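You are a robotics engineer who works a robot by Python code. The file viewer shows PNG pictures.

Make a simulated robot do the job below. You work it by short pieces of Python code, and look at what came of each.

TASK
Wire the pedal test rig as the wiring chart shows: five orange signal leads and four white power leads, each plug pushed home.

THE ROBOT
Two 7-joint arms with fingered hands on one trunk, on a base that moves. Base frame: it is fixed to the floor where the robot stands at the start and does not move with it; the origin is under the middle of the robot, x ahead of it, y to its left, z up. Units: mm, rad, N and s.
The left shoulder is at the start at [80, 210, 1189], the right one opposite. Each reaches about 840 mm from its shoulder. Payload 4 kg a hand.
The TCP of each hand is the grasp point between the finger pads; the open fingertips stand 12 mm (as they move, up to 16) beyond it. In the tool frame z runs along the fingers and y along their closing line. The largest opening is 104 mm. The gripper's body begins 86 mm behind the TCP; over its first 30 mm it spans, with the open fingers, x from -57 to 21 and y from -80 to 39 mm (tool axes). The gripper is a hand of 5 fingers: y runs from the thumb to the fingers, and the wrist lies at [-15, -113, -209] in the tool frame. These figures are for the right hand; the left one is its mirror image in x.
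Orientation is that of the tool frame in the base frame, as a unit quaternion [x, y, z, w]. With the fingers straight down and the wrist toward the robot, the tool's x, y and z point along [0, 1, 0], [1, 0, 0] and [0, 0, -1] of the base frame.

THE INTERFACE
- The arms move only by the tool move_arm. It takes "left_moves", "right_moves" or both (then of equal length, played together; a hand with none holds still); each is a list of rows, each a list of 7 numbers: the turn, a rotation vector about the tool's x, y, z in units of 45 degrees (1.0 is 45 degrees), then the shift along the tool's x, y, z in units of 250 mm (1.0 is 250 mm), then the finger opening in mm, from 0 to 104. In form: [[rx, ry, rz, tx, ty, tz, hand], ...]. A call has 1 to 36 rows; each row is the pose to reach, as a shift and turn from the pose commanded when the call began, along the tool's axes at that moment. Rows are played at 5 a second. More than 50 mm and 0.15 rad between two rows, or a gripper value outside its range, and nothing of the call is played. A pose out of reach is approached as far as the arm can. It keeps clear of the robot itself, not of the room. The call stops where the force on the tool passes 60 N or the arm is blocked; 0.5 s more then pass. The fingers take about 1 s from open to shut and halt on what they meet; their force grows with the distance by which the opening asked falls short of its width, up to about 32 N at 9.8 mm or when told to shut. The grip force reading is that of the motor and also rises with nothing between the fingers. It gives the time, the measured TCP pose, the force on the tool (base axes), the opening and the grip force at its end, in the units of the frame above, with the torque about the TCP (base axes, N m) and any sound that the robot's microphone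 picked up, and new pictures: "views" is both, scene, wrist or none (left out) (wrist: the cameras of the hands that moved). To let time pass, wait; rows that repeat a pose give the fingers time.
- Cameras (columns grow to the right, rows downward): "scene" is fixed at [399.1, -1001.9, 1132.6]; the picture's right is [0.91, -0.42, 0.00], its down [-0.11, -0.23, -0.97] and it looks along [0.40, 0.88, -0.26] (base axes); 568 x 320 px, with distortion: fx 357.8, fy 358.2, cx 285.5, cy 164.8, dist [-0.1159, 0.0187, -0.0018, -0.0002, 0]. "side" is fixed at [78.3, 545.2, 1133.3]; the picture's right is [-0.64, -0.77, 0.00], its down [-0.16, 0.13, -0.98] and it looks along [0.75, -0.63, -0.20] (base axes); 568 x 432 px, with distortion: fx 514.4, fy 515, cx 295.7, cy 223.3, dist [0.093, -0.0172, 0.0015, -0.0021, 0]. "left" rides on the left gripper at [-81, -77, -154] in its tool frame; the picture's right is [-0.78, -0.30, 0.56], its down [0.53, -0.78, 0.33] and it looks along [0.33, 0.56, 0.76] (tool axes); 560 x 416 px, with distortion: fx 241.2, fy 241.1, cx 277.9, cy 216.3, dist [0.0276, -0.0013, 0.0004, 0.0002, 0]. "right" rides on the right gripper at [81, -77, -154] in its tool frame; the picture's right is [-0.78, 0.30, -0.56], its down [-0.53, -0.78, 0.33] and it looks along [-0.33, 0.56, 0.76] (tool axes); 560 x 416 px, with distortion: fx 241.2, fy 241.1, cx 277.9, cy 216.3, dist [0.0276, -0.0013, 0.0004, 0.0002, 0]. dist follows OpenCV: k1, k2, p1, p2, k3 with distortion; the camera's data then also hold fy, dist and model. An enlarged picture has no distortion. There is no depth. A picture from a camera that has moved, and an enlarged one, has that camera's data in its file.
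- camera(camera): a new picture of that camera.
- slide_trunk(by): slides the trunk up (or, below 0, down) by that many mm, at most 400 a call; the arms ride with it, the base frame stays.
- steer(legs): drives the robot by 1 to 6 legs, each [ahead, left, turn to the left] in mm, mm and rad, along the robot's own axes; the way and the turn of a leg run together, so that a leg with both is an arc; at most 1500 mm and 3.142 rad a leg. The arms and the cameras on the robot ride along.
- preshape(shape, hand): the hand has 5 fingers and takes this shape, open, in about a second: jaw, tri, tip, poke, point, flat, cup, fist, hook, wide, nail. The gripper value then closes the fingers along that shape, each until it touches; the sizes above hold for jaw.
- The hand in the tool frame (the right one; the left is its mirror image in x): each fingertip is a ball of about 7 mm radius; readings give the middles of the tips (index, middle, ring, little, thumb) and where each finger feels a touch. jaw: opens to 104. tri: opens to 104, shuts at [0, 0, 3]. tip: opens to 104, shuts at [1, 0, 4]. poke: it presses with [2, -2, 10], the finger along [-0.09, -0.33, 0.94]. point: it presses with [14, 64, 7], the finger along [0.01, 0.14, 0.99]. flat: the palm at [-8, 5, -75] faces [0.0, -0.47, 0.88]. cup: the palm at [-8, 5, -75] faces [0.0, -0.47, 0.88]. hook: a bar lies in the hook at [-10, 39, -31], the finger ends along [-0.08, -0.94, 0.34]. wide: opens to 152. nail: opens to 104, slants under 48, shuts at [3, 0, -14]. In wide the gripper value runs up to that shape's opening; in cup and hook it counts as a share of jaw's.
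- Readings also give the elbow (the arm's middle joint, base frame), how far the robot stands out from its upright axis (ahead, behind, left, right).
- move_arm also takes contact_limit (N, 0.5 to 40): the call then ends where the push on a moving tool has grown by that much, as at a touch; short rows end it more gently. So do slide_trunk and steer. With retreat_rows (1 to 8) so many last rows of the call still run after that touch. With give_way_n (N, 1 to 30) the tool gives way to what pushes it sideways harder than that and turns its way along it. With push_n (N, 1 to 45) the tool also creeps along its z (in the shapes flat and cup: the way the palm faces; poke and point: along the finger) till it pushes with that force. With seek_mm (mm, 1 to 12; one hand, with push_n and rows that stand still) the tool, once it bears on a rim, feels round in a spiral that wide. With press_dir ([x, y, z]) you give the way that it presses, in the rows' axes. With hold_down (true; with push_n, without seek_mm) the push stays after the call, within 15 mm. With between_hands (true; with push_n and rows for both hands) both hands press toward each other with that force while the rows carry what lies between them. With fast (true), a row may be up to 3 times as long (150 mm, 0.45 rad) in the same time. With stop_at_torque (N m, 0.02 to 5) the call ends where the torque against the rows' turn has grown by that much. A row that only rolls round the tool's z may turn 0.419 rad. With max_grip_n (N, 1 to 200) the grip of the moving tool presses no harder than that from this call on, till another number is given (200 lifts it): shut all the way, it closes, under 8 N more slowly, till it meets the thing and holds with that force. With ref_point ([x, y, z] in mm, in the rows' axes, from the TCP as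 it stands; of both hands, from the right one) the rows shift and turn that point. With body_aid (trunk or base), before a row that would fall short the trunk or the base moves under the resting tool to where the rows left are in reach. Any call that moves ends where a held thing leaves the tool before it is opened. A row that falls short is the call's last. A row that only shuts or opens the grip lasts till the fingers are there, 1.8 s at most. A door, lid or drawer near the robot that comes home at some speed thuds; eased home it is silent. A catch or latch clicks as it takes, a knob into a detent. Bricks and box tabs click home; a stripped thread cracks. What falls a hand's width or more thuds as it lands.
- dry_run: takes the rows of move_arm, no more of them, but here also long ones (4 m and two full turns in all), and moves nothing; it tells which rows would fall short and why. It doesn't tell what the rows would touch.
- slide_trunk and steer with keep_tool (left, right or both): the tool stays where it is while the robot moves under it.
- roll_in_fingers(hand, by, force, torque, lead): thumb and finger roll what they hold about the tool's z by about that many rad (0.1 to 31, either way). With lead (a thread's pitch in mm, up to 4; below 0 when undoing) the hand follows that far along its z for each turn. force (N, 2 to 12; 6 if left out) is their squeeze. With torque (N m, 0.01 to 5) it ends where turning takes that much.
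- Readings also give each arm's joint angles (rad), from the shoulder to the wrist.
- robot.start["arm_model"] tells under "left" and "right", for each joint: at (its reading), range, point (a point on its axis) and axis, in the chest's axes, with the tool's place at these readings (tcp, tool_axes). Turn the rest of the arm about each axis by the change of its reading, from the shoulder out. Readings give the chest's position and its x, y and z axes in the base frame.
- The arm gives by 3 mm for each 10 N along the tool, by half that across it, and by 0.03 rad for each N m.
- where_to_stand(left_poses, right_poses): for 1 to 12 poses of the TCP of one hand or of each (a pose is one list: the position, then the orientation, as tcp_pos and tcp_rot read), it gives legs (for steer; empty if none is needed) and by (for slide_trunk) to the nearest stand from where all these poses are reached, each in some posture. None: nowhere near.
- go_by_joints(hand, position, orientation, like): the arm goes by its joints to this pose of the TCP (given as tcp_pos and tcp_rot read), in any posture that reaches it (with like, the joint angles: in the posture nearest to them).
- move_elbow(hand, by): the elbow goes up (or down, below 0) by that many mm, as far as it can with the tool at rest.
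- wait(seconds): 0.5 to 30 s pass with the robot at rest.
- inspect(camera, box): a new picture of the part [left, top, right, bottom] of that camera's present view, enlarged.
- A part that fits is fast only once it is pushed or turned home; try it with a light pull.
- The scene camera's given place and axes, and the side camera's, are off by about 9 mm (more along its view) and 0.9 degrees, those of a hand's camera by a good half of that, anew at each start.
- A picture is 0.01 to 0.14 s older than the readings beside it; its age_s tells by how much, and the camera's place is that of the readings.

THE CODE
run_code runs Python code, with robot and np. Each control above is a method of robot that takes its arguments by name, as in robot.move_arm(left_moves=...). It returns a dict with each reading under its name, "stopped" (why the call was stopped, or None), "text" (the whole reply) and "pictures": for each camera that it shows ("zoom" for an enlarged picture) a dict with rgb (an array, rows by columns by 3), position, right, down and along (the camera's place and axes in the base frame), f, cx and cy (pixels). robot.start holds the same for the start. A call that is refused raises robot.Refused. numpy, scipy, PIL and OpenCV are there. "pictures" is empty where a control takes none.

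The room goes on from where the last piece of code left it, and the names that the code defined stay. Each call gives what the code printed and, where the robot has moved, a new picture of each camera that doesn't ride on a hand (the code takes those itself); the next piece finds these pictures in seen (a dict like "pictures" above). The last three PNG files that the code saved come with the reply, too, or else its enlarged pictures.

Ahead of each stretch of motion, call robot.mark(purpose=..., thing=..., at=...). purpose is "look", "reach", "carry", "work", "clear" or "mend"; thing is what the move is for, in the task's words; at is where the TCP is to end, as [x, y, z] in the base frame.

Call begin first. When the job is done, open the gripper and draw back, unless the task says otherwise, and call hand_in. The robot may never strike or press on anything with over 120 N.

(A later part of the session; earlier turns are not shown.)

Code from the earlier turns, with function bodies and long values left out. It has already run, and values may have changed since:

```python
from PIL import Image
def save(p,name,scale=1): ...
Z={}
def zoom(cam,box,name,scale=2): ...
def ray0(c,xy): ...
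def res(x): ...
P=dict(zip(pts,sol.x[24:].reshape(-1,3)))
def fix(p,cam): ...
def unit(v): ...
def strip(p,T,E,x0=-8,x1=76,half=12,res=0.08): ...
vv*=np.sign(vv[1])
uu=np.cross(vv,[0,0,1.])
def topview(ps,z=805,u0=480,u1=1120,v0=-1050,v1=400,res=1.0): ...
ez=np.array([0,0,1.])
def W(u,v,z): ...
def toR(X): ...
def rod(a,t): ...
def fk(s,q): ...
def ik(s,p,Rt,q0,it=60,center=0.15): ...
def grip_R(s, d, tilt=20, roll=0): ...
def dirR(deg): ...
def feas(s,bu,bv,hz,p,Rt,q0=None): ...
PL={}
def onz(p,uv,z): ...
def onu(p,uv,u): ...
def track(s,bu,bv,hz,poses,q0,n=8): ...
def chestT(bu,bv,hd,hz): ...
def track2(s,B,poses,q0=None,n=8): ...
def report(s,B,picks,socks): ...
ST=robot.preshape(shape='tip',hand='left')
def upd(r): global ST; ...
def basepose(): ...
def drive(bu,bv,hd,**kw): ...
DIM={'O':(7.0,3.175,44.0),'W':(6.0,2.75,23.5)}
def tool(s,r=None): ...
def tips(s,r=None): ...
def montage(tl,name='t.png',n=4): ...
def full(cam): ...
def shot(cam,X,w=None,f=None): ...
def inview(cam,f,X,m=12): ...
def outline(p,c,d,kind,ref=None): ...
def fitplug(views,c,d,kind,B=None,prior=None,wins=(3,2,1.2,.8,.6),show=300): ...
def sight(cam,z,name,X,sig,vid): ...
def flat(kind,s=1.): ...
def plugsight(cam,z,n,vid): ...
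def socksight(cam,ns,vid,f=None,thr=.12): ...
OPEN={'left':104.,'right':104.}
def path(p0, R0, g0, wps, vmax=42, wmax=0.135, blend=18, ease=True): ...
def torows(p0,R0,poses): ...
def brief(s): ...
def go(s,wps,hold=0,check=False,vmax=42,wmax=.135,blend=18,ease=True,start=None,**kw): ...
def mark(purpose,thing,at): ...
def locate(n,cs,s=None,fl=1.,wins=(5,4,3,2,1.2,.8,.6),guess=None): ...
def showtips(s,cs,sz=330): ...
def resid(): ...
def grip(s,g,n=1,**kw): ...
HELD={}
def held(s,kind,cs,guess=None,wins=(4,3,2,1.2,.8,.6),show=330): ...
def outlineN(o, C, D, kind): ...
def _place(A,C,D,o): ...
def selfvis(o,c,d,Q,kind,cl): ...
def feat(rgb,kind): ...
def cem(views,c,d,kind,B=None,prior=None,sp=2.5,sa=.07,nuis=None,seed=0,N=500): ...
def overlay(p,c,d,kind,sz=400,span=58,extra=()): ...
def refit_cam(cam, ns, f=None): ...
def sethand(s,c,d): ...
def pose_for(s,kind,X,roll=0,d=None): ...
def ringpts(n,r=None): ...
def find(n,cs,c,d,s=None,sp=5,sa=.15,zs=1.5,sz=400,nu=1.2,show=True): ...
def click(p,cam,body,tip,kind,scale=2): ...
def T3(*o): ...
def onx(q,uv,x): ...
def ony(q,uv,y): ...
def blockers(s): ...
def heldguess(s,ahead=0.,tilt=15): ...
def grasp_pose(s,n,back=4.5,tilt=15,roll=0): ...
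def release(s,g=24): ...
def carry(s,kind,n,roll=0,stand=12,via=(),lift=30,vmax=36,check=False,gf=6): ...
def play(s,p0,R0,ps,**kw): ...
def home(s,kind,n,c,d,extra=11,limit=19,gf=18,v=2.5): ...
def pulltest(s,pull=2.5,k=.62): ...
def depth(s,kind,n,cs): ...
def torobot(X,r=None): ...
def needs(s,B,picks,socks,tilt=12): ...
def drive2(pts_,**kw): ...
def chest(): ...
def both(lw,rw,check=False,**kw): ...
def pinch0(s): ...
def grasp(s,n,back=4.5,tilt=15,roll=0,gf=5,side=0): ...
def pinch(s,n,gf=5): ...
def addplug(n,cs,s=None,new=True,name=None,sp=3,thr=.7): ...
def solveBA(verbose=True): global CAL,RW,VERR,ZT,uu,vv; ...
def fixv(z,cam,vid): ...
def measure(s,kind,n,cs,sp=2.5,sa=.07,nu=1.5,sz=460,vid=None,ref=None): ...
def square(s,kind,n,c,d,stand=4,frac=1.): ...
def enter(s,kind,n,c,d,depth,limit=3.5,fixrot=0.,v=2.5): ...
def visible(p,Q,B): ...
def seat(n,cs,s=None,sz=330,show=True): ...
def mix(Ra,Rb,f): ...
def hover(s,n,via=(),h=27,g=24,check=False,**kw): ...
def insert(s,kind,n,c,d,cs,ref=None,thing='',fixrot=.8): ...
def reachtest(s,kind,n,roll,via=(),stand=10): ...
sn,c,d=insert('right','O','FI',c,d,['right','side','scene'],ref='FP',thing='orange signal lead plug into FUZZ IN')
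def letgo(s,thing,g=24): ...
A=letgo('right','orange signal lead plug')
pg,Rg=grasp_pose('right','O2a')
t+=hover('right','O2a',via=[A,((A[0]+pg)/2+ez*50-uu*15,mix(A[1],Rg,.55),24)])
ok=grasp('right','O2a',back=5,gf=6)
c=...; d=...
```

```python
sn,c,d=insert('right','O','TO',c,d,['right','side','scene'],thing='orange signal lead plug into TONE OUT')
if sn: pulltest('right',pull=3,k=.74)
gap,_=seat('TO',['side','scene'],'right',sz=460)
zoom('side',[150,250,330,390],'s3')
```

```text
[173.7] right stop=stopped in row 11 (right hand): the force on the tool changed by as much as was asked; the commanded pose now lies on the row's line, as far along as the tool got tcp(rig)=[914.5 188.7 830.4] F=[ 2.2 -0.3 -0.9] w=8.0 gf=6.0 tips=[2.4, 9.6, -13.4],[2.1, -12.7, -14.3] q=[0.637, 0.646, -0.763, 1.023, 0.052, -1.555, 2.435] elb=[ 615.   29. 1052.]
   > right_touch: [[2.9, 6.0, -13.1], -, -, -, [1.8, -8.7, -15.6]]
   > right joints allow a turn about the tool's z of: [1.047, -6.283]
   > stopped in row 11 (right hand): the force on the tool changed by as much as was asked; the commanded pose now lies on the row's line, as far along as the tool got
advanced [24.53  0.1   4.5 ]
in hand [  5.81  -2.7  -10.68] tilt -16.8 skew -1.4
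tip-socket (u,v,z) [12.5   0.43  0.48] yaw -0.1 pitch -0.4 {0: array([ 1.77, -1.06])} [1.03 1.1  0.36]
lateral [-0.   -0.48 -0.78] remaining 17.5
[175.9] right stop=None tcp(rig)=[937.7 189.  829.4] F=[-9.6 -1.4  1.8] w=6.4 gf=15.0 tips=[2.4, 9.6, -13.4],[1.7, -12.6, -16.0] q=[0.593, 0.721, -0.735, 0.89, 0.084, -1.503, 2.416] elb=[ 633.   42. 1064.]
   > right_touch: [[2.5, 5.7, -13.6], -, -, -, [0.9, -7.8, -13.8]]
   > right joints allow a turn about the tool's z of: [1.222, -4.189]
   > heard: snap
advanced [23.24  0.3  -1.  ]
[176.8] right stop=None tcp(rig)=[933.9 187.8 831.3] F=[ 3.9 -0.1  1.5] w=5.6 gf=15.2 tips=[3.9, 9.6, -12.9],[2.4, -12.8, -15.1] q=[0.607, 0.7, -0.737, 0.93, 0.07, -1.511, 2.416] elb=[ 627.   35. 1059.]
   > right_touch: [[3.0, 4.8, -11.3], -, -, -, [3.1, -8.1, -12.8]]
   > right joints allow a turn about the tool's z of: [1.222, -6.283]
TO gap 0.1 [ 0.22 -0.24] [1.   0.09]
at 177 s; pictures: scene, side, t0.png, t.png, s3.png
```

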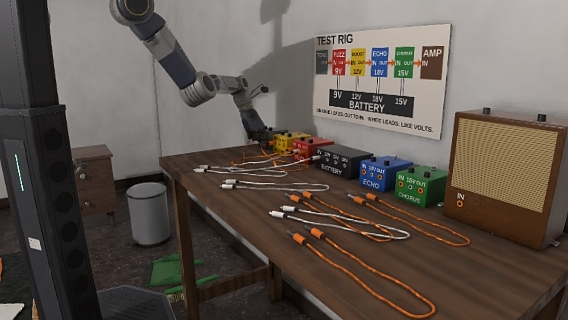

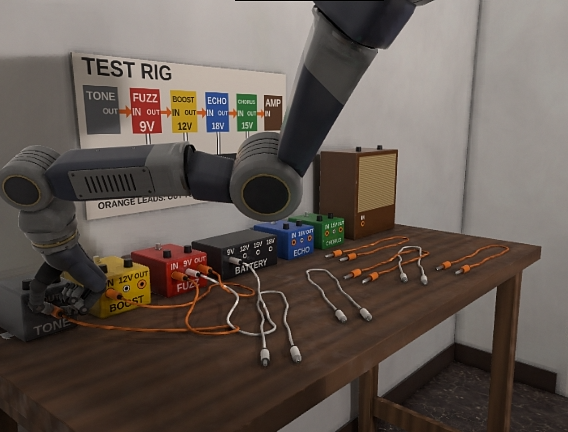

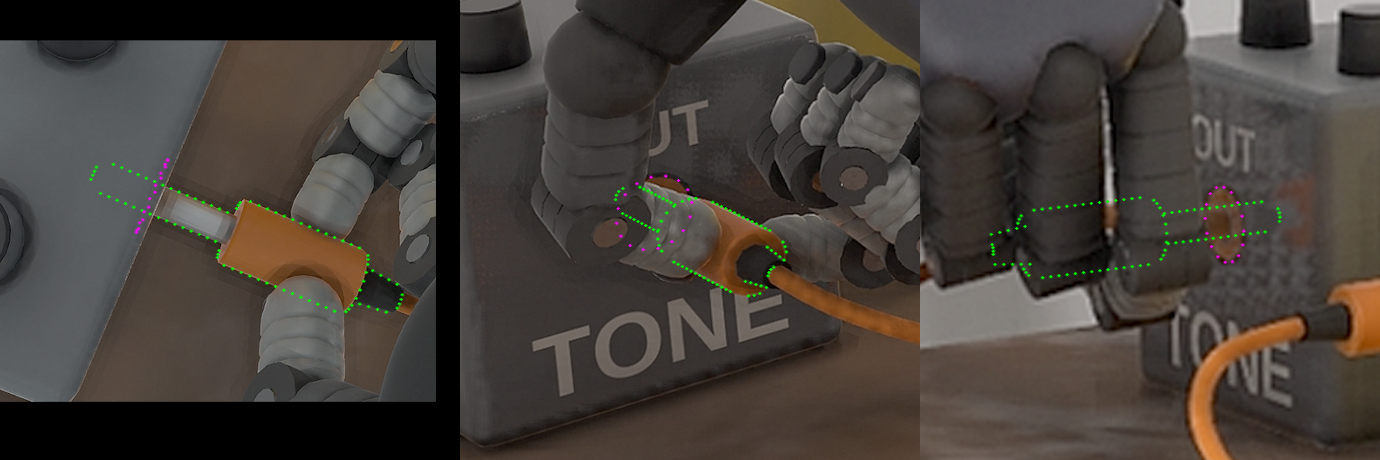

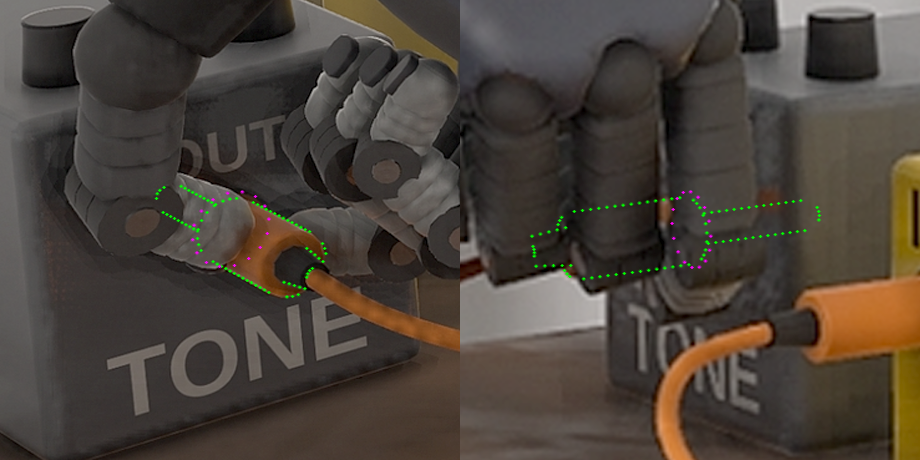

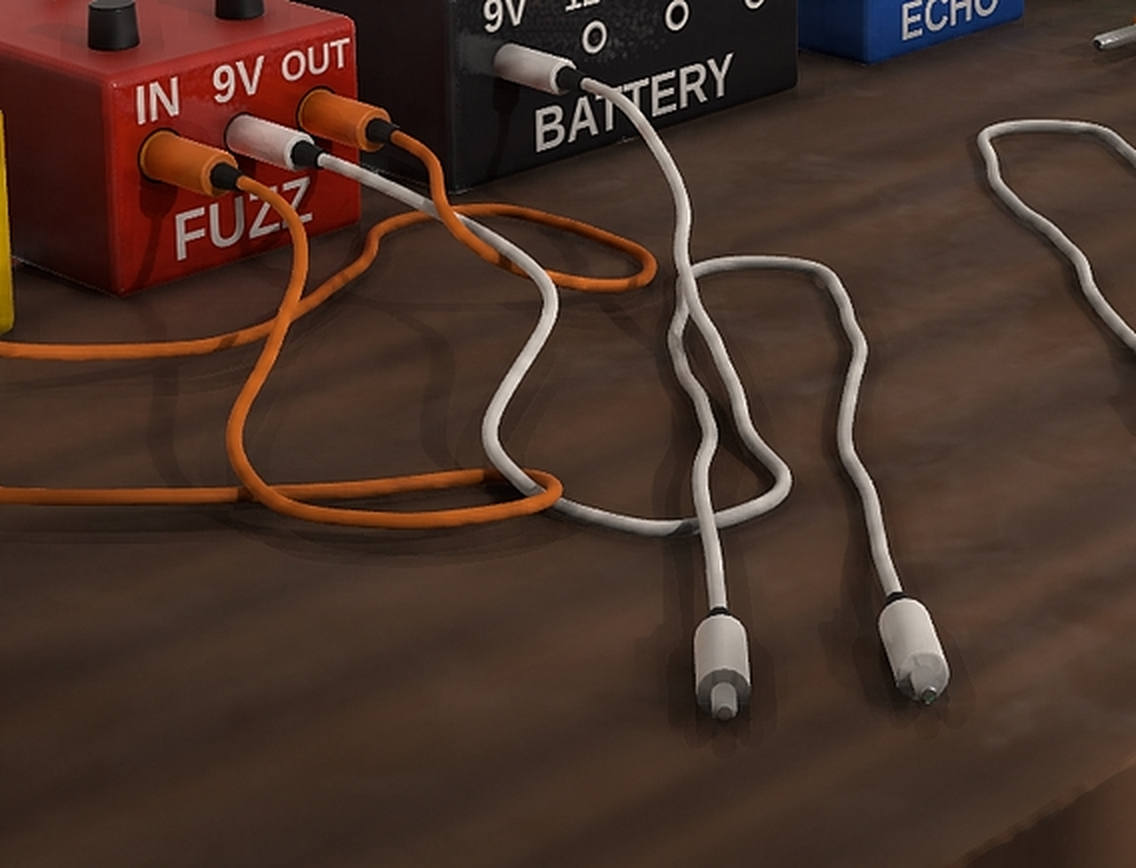

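```python
t=[]
for n,bp,tp in (('W2a',(722,656),(724,712)),('W2b',(913,642),(929,696))):
    c,d=click(Z['s3'],'side',bp,tp,n[0]); t+=find(n,['side','scene'],c,d,sz=300,show=False)
montage(t)
def ownik(s,ps):
    c0,Rc=chest(); q=np.array(ST[s+'_joint angles'])
    for X,R_,_ in ps: q,e,mg,pts_=ik(s,Rc.T@(X-c0),Rc.T@R_,q,it=16)
    print('own ik',q,round(e,1),round(mg,2),'elbow',toR(c0+Rc@pts_[3]).round(0),'wrist',toR(c0+Rc@pts_[5]).round(0))
def trial(s,wps):
    p,Rt=tool(s); ps=path(p,Rt,OPEN[s],wps,45,.14,10); print(len(ps),robot.dry_run(**{s+'_moves':torows(p,Rt,ps[:36])})['text'].split(s+' fingertips')[0]); ownik(s,ps)
p,Rt=tool('right'); A=(p-Rt[:,2]*32,Rt,24)
for n in ('W2b','W2a'):
    pg,Rg=grasp_pose('right',n); trial('right',[A,((A[0]+pg)/2+ez*60,mix(Rt,Rg,.55),24),(pg+ez*27,Rg,24),(pg-ez*5,Rg,24)])
```

```text
W2a [636.9   40.39 806.01] yaw 135.6 pitch 0.7 moved [-3.25  3.4   0.16] {} [1.43 1.06]
W2b [610.15   5.68 805.94] yaw 139.6 pitch 0.8 moved [-2.19  2.48  0.09] {} [1.42 1.1 ]
21 every row is in reach

own ik [ 0.72 -0.26  0.6   1.63  0.81 -1.62 -1.45] 0.0 0.39 elbow [ 350.   49. 1013.] wrist [ 593. -127.  986.]
20 every row is in reach

own ik [ 0.81 -0.27  0.39  1.66  0.79 -1.49 -1.3 ] 0.0 0.52 elbow [ 348.   54. 1014.] wrist [610. -91. 986.]
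at 177 s; pictures: scene, side, t.png
```

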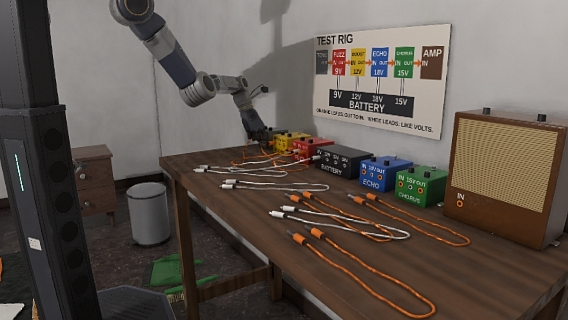

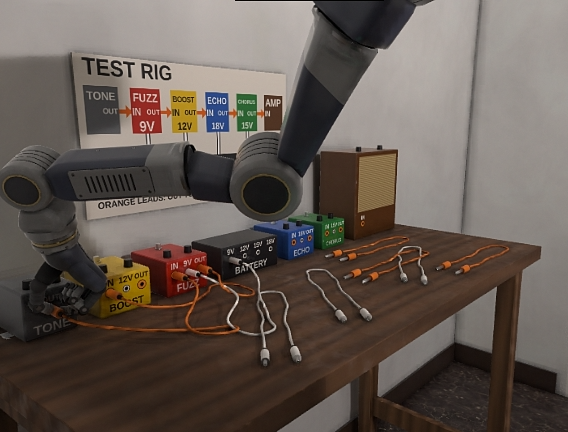

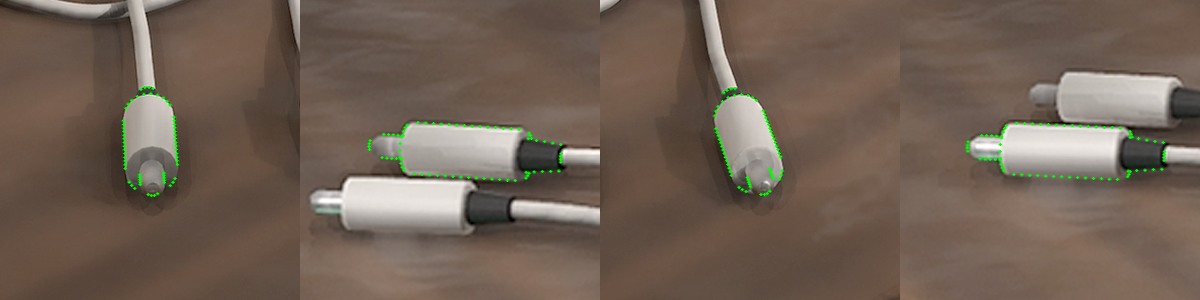

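```python
def pinch(s,n,gf=5):
    grip(s,0,n=2,max_grip_n=gf,push_n=3,press_dir=[float(x) for x in tool(s)[1].T@(-ez)])
    p,Rt=tool(s); c,d=PL[n]; ch=Rt.T@(c-p); dh_=Rt.T@d; dh_[1]=-.025; dh_=unit(dh_); p0=pinch0(s)+[0,-1.3,0]
    HELD[s]=(p0+dh_*((ch-p0)@dh_-.5),dh_); print('guess',HELD[s]); return ST[s+'_gripper_width']>2
A=letgo('right','orange signal lead plug'); pg,Rg=grasp_pose('right','W2b'); mark('reach','white power lead plug',pg)
t=hover('right','W2b',via=[A,((A[0]+pg)/2+ez*60,mix(A[1],Rg,.55),24)])
t+=find('W2a',['right'],*PL['W2a'],'right',zs=.5,sp=2.5,sa=.06,show=False); t+=seat('TO',['side','scene'],show=False,sz=400)[1]; montage(t); save(full('right'),'r.png',2)
```

```text
[178.3] right stop=None tcp(rig)=[932.3 188.3 829.5] F=[-0.8  0.8 -0.1] w=24.4 gf=0.1 tips=[2.0, 20.0, -13.7],[3.7, -19.5, -15.0] q=[0.607, 0.698, -0.738, 0.93, 0.07, -1.515, 2.417] elb=[ 627.   35. 1061.]
   > right joints allow a turn about the tool's z of: [1.222, -6.283]
[183.8] right stop=None tcp(rig)=[612.5   3.2 817.5] F=[ 0.6  0.  -0.2] w=24.4 gf=0.1 tips=[2.0, 20.0, -13.7],[3.7, -19.5, -15.0] q=[1.508, -0.209, 0.023, 1.737, 0.634, -1.822, -1.548] elb=[ 389.   97. 1008.]
   > right joints allow a turn about the tool's z of: [2.793, -0.349]
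W2b [609.3    6.71 805.91] yaw 139.5 pitch -0.5 moved [-0.85  1.03 -0.03] {} [1.46]
W2a [636.42  41.27 805.64] yaw 135.8 pitch 0.3 moved [-0.48  0.88 -0.38] {} [1.59]
TO gap 0.97 [ 0.11 -0.2 ] [0.96 0.96]
at 184 s; pictures: scene, side, t.png, r.png
```

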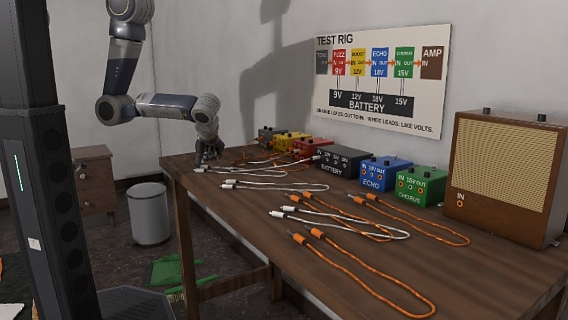

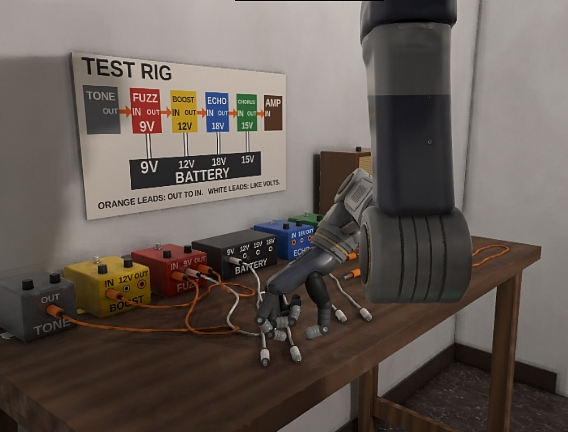

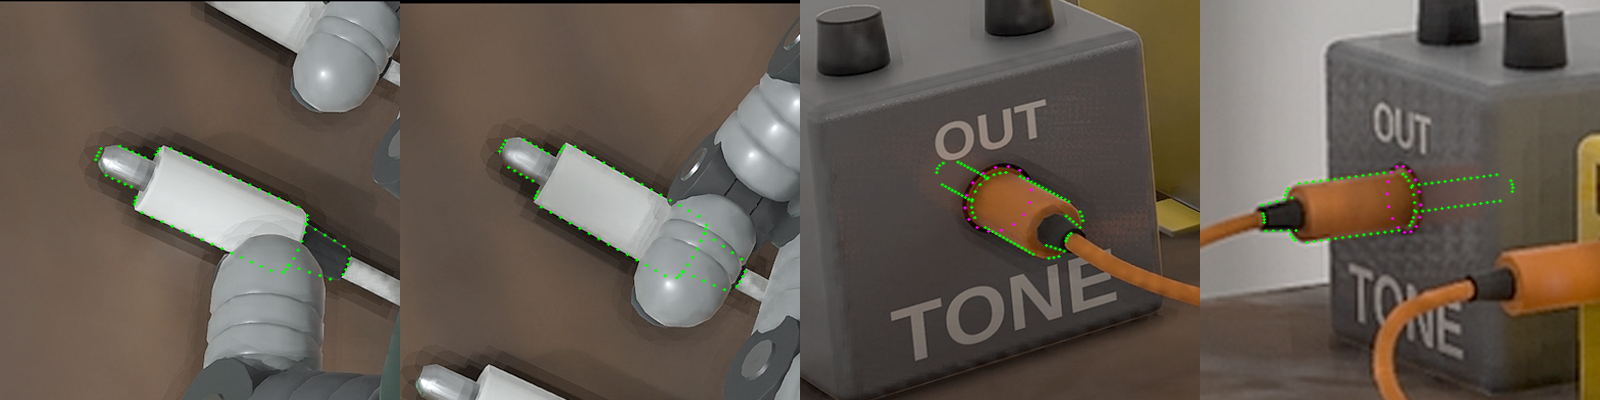

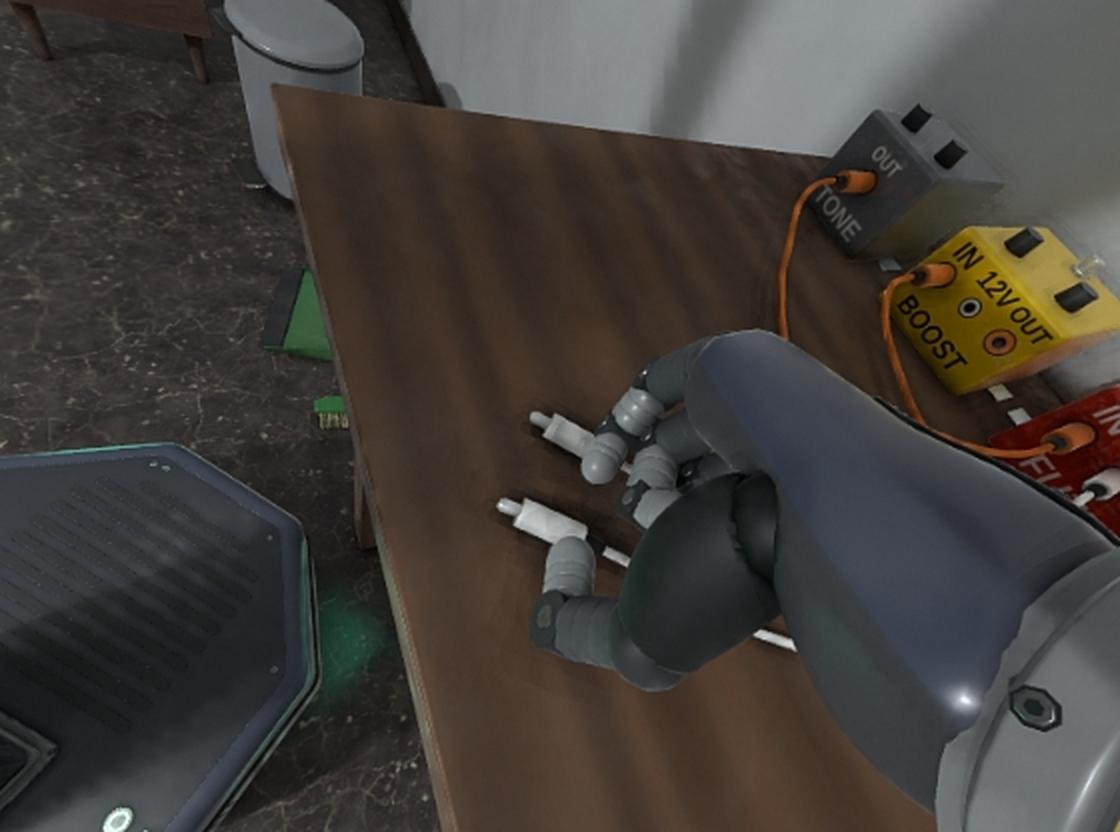

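```python
ok=grasp('right','W2b',back=5,gf=6,side=-3.5)
via=[(W(660,-50,870),.4),(W(790,-170,875),.8)]
reachtest('right','W','V12',-26,via)
if ok:
    mark('carry','white power lead plug',P['V12']-uu*35)
    carry('right','W','V12',roll=-26,stand=11,gf=6,via=via)
    c,d=measure('right','W','V12',['right','side','scene'],sa=.14,ref='V9'); save(full('right'),'r.png',2)
```

```text
[185.8] right stop=stopped in row 6 (right hand): the force on the tool changed by as much as was asked; the commanded pose now lies on the row's line, as far along as the tool got tcp(rig)=[611.5   1.7 793.9] F=[-1.  -0.5  1.7] w=24.3 gf=0.0 tips=[2.3, 18.3, -14.3],[2.0, -20.0, -15.0] q=[1.497, -0.209, 0.031, 1.653, 0.625, -1.752, -1.597] elb=[ 389.   97. 1011.]
   > right_touch: [[-2.0, 14.0, -8.3], -, -, -, [-2.7, -22.4, -7.7]]
   > right joints allow a turn about the tool's z of: [2.967, -0.524]
   > stopped in row 6 (right hand): the force on the tool changed by as much as was asked; the commanded pose now lies on the row's line, as far along as the tool got
touch at [ 0.43 -0.25  0.63]
[187.1] right stop=None tcp(rig)=[612.8   1.4 792.5] F=[-0.1 -0.2  2.1] w=8.5 gf=4.8 tips=[3.5, 9.0, -13.4],[2.9, -13.5, -16.0] q=[1.497, -0.208, 0.033, 1.649, 0.625, -1.751, -1.6] elb=[ 389.   97. 1011.]
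   > right_touch: [[2.6, 5.6, -12.4], -, -, -, [1.9, -8.4, -14.1]]
   > right joints allow a turn about the tool's z of: [2.967, -0.524]
guess (array([  8.57,  -2.45, -10.69]), array([ 0.96, -0.02,  0.26]))
21 every row is in reach
right 
own ik [ 0.95  0.82  0.66  0.7  -0.52 -1.13  1.08] 0.0 0.67 elbow [ 645.   -6. 1085.] wrist [ 874. -198. 1058.]
[193.5] right stop=None tcp(rig)=[ 910.  -212.7  830.7] F=[0.3 0.4 0.5] w=6.6 gf=3.2 tips=[3.1, 8.7, -13.6],[2.9, -12.7, -15.6] q=[1.257, 0.625, -0.079, 0.93, -0.052, -1.283, 1.243] elb=[ 579.  -50. 1044.]
   > right_touch: [[3.2, 4.1, -13.3], -, -, -, [1.2, -6.8, -13.3]]
   > right joints allow a turn about the tool's z of: [0.698, -1.92]
ref V9 [-1.26 -0.59 -0.3 ] [1.51]
in hand [ 6.39 -1.41 -9.71] tilt -14.2 skew 0.8
tip-socket (u,v,z) [-11.42   1.25  -0.71] yaw -2.4 pitch -0.5 {0: array([0.27, 0.09])} [1.03 1.21 0.  ]
at 193 s; pictures: scene, side, t.png, r.png
```

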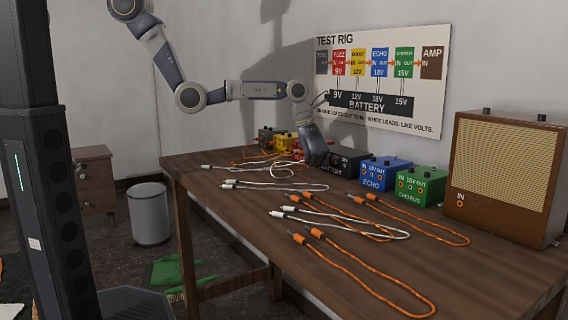

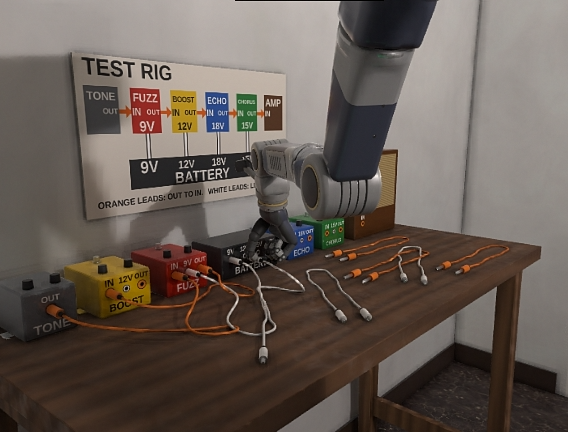

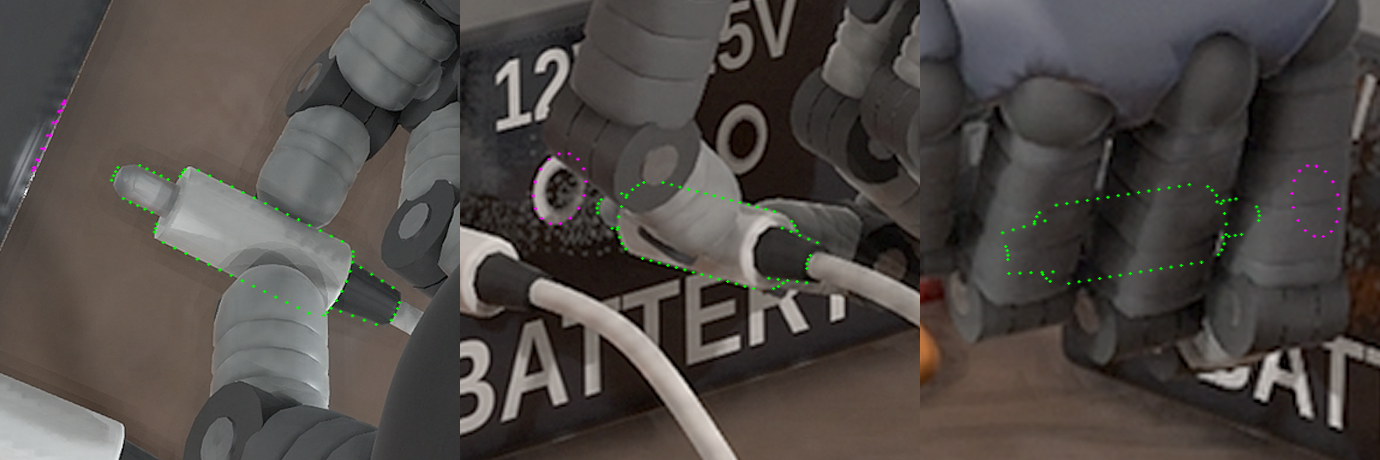

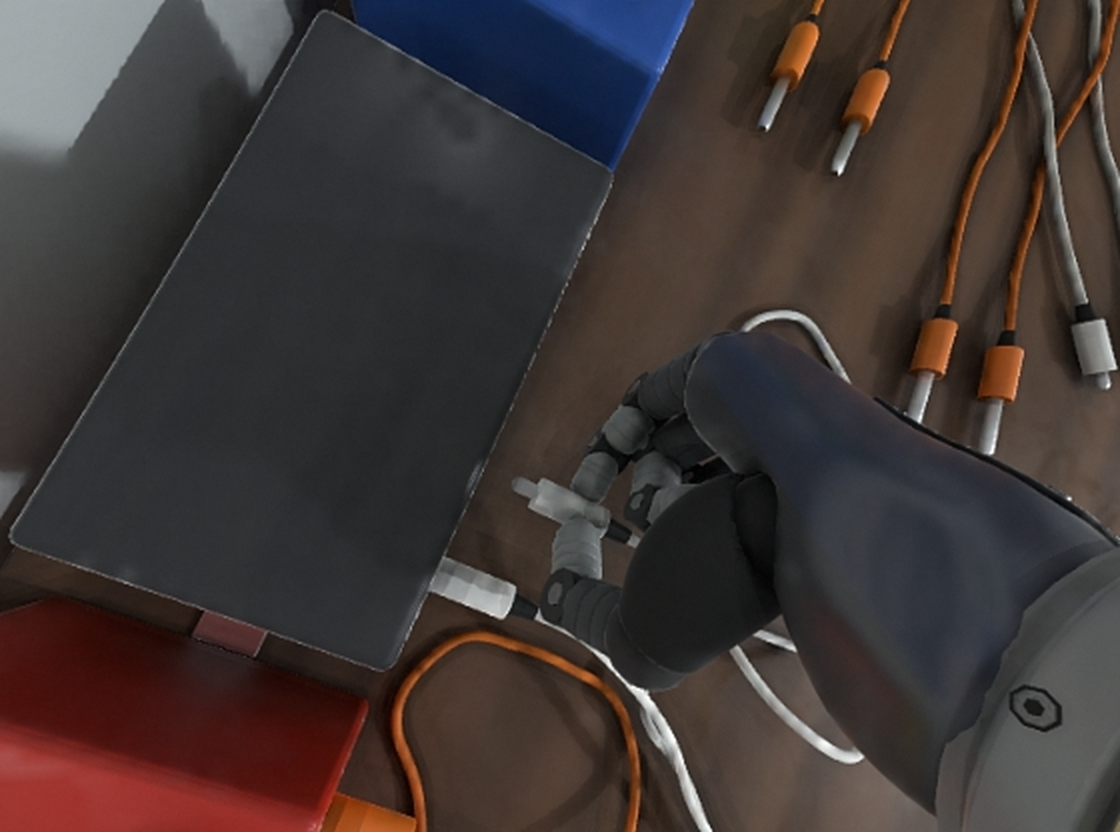

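```python
sn,c,d=insert('right','W','V12',c,d,['right','side'],ref='V9',thing='white power lead plug into BATTERY 12V')
if sn: pulltest('right',pull=3,k=.72)
gap,_=seat('V12',['side'],'right',sz=460)
```

```text
[195.8] right stop=None tcp(rig)=[ 927.5 -215.5  828.7] F=[-2.4  0.5 -0.8] w=6.7 gf=5.4 tips=[3.0, 9.6, -14.2],[2.9, -12.7, -15.6] q=[1.243, 0.688, -0.077, 0.826, -0.04, -1.23, 1.223] elb=[ 593.  -59. 1054.]
   > right_touch: [[0.1, 4.0, -9.3], -, -, -, [0.2, -7.6, -11.6]]
   > right joints allow a turn about the tool's z of: [0.698, -1.745]
advanced [17.57 -2.83 -2.  ]
ref V9 [-1.39 -0.7   0.04] [1.43]
in hand [ 2.4  -2.84 -9.02] tilt -6.3 skew 0.7
tip-socket (u,v,z) [ 2.21 -0.06 -0.29] yaw -3.8 pitch 7.4 {0: array([ 0.27, -0.04])} [1.13 1.42]
lateral [ 0.   -1.5   3.34] remaining 7.4
[198.0] right stop=None tcp(rig)=[ 941.1 -217.9  832.4] F=[-12.5   0.8   1.7] w=3.5 gf=16.9 tips=[2.6, 8.0, -12.0],[0.8, -12.0, -16.0] q=[1.225, 0.754, -0.075, 0.723, -0.044, -1.201, 1.239] elb=[ 607.  -64. 1068.]
   > right_touch: [[1.1, 3.2, -9.3], -, -, -, [-0.5, -7.2, -11.6]]
   > right joints allow a turn about the tool's z of: [0.524, -1.745]
   > heard: snap
advanced [13.59 -2.39  3.7 ]
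[199.0] right stop=None tcp(rig)=[ 939.4 -216.9  832.6] F=[2.5 1.9 1.5] w=3.6 gf=17.6 tips=[4.2, 8.0, -12.3],[4.2, -12.9, -15.3] q=[1.232, 0.724, -0.072, 0.777, -0.04, -1.215, 1.225] elb=[ 603.  -61. 1061.]
   > right_touch: [[1.9, 3.2, -8.2], -, -, -, [1.7, -8.4, -11.6]]
   > right joints allow a turn about the tool's z of: [0.524, -1.745]
V12 gap -0.96 [ 0.06 -0.14] [1.39]
at 199 s; pictures: scene, side, t0.png, t.png
```

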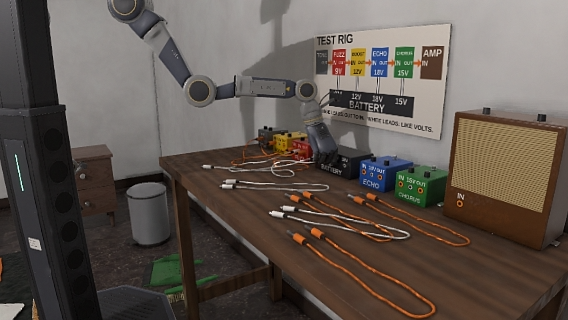

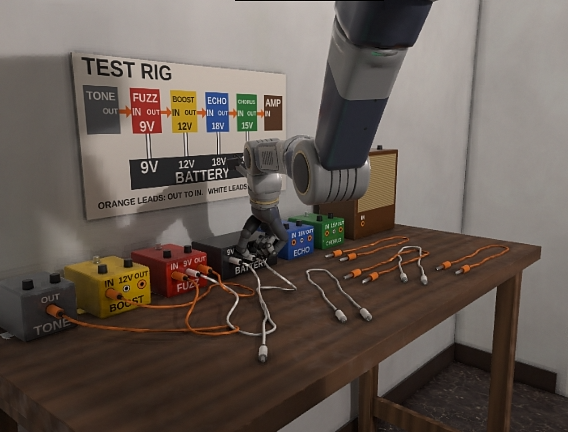

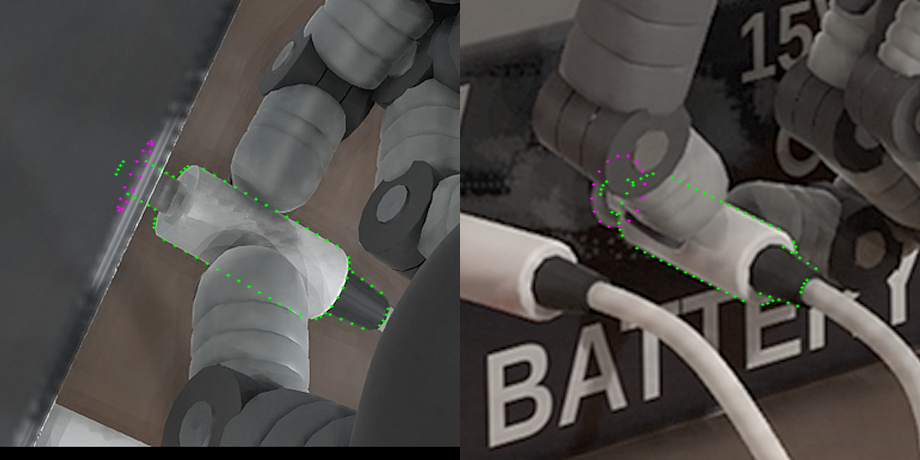

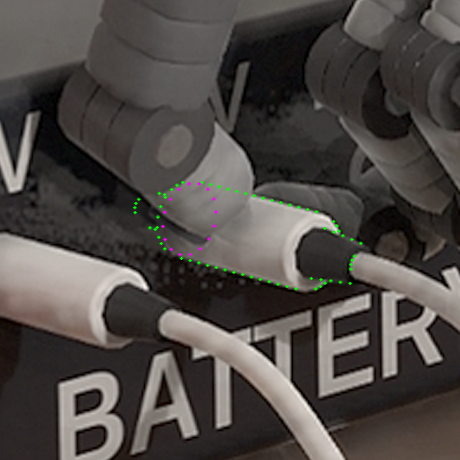

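```python
def insert(s,kind,n,c,d,cs,ref=None,thing='',fixrot=.8):
    mark('work',thing,P[n]-uu*18)
    enter(s,kind,n,c,d,16 if kind=='O' else 4.5,v=4 if kind=='O' else 2.5,fixrot=fixrot)
    c,d=measure(s,kind,n,cs,ref=ref); e=toR(c+d*DIM[kind][2]-P[n]); Image.open('t.png').save('t0.png')
    if e[0]<(4 if kind=='O' else 1.6) or np.hypot(e[1],e[2])>(3 if kind=='O' else 2.2): print('NOT ENTERED'); return False,c,d
    return home(s,kind,n,c,d,gf=15 if kind=='O' else 17,v=3.5 if kind=='O' else 2.5),c,d
t=find('W2a',['side','scene'],*PL['W2a'],sp=5,sa=.12,show=False)
A=letgo('right','white power lead plug'); pg,Rg=grasp_pose('right','W2a'); mark('reach','white power lead plug',pg)
t+=hover('right','W2a',via=[A,((A[0]+pg)/2+ez*60,mix(A[1],Rg,.55),24)])
t+=seat('V12',['side','scene'],show=False,sz=400)[1]; montage(t,n=3); zoom('side',[100,250,330,390],'s3')
```

```text
W2a [646.55  34.15 806.04] yaw 132.9 pitch 0.6 moved [10.14 -7.12  0.41] {} [1.43 1.08]
[200.5] right stop=None tcp(rig)=[ 936.6 -217.4  829.1] F=[ 0.3  0.4 -0.6] w=24.9 gf=0.1 tips=[2.5, 20.2, -13.7],[3.0, -19.9, -14.8] q=[1.234, 0.723, -0.072, 0.777, -0.04, -1.218, 1.225] elb=[ 603.  -59. 1062.]
   > right joints allow a turn about the tool's z of: [0.524, -1.745]
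[205.8] right stop=None tcp(rig)=[651.7  30.8 821.8] F=[ 1.  -0.3  1. ] w=24.6 gf=0.1 tips=[2.5, 20.2, -13.7],[3.0, -19.9, -14.8] q=[1.491, -0.227, -0.105, 1.759, 0.654, -1.672, -1.333] elb=[ 381.   97. 1013.]
   > right joints allow a turn about the tool's z of: [2.618, -0.698]
W2a [645.59  35.16 805.71] yaw 132.8 pitch -0.1 moved [-0.97  1.01 -0.33] {} [1.44]
V12 gap 0.01 [ 0.32 -0.68] [1.25 1.49]
at 206 s; pictures: scene, side, t.png, s3.png
```

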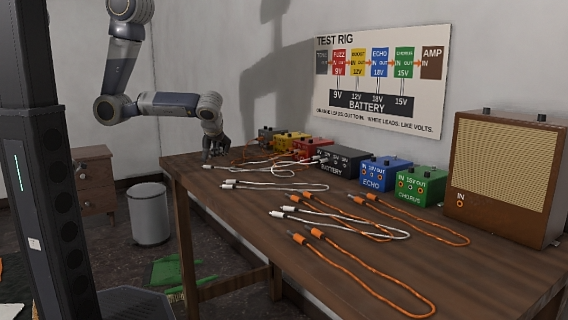

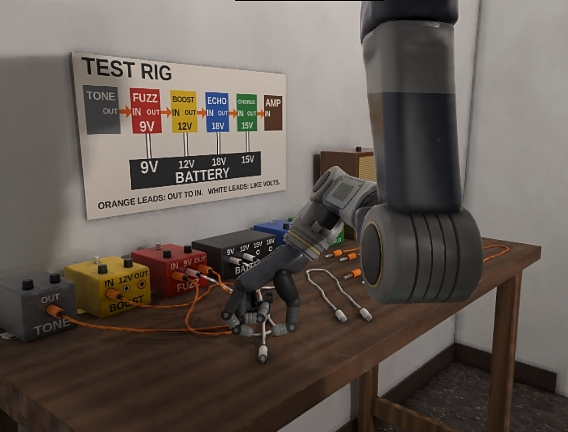

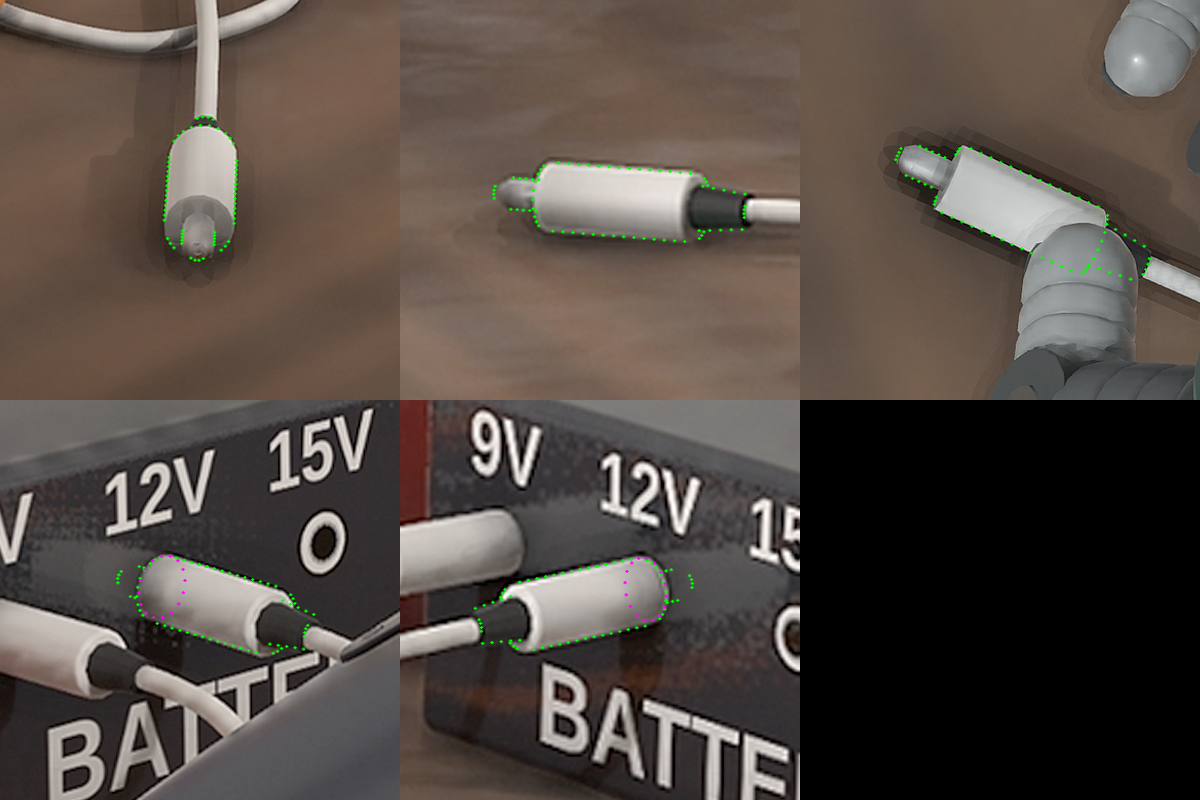

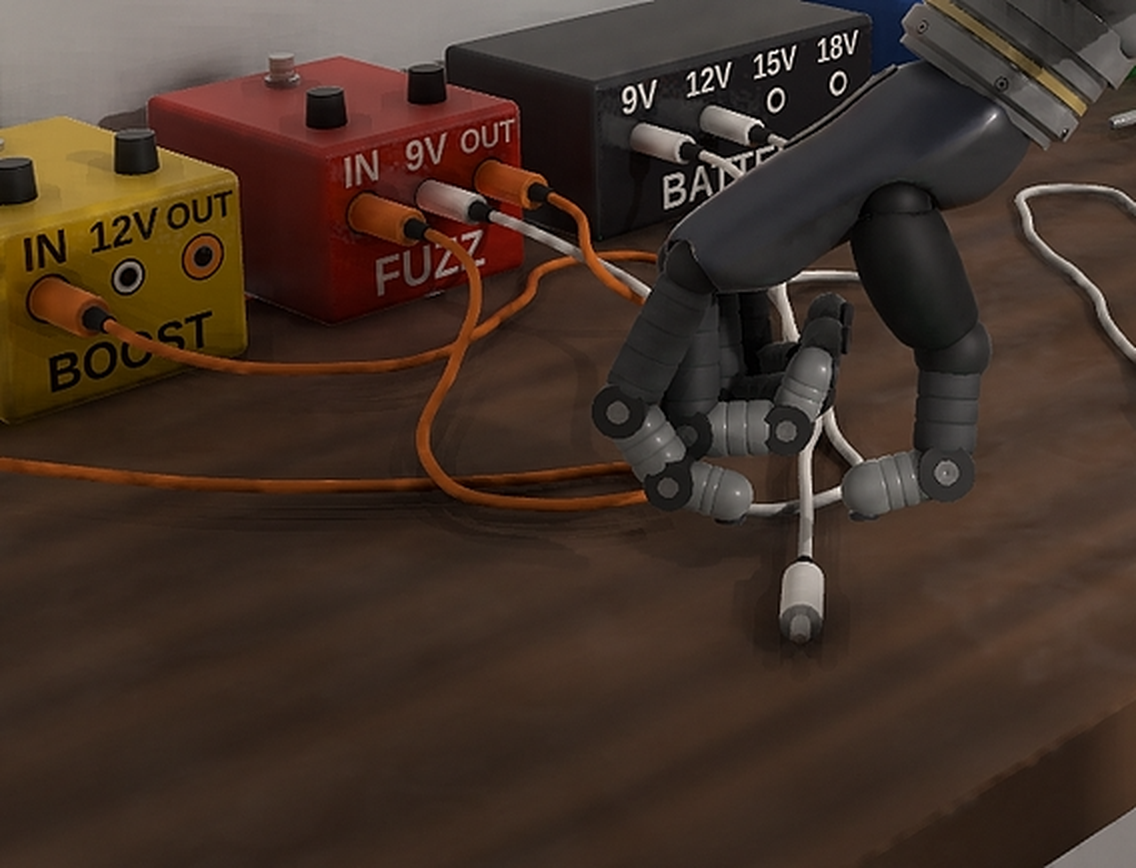

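```python
ok=grasp('right','W2a',back=6,gf=6)
via=[(W(700,55,865),.45),(W(820,62,870),.85)]
reachtest('right','W','BP',-30,via)
if ok:
    mark('carry','white power lead plug',P['BP']-uu*35)
    carry('right','W','BP',roll=-30,stand=11,gf=7,via=via)
    c,d=measure('right','W','BP',['right','side'],sa=.14,ref='BI'); save(full('right'),'r.png',2)
```

```text
[208.0] right stop=stopped in row 7 (right hand): the force on the tool changed by as much as was asked; the commanded pose now lies on the row's line, as far along as the tool got tcp(rig)=[648.2  34.3 794. ] F=[-0.2  0.5  0.2] w=24.7 gf=0.1 tips=[2.5, 20.2, -13.7],[3.0, -19.9, -14.8] q=[1.478, -0.236, -0.093, 1.669, 0.653, -1.593, -1.393] elb=[ 381.   97. 1013.]
   > right_touch: [-, -, -, -, [-2.2, -22.9, -6.8]]
   > right joints allow a turn about the tool's z of: [2.618, -1.047]
   > stopped in row 7 (right hand): the force on the tool changed by as much as was asked; the commanded pose now lies on the row's line, as far along as the tool got
touch at [-1.77  2.49  0.73]
[210.1] right stop=None tcp(rig)=[647.4  33.2 793.5] F=[-0.8 -0.4  4.7] w=6.5 gf=6.2 tips=[4.0, 8.8, -14.4],[3.4, -13.2, -14.4] q=[1.478, -0.234, -0.093, 1.665, 0.653, -1.592, -1.396] elb=[ 381.   97. 1013.]
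   > right_touch: [[2.7, 5.1, -12.0], -, -, -, [2.3, -8.3, -13.0]]
   > right joints allow a turn about the tool's z of: [2.618, -1.047]
guess (array([  5.35,  -2.37, -11.59]), array([ 0.97, -0.02,  0.26]))
20 every row is in reach
right 
own ik [ 0.67  0.55 -0.09  1.03 -0.11 -1.4   1.85] 0.0 0.6 elbow [ 580.   36. 1035.] wrist [ 879.   67. 1059.]
[216.2] right stop=None tcp(rig)=[910.7  65.2 825.7] F=[-0.6 -0.2 -0.2] w=6.4 gf=6.9 tips=[4.0, 8.8, -14.4],[3.4, -13.2, -14.4] q=[1.091, 0.496, -0.749, 1.223, 0.136, -1.454, 2.042] elb=[ 558.  -29. 1030.]
   > right_touch: [[2.8, 4.5, -12.8], -, -, -, [2.6, -8.0, -14.1]]
   > right joints allow a turn about the tool's z of: [1.745, -3.665]
ref BI [-1.24 -1.59 -0.27] [1.29]
in hand [  5.    -1.78 -11.02] tilt -18.8 skew -4.6
tip-socket (u,v,z) [-12.54   1.05  -5.43] yaw 4.5 pitch -1.6 {0: array([ 0.45, -0.18])} [1.06 1.28]
at 216 s; pictures: scene, side, t.png, r.png
```

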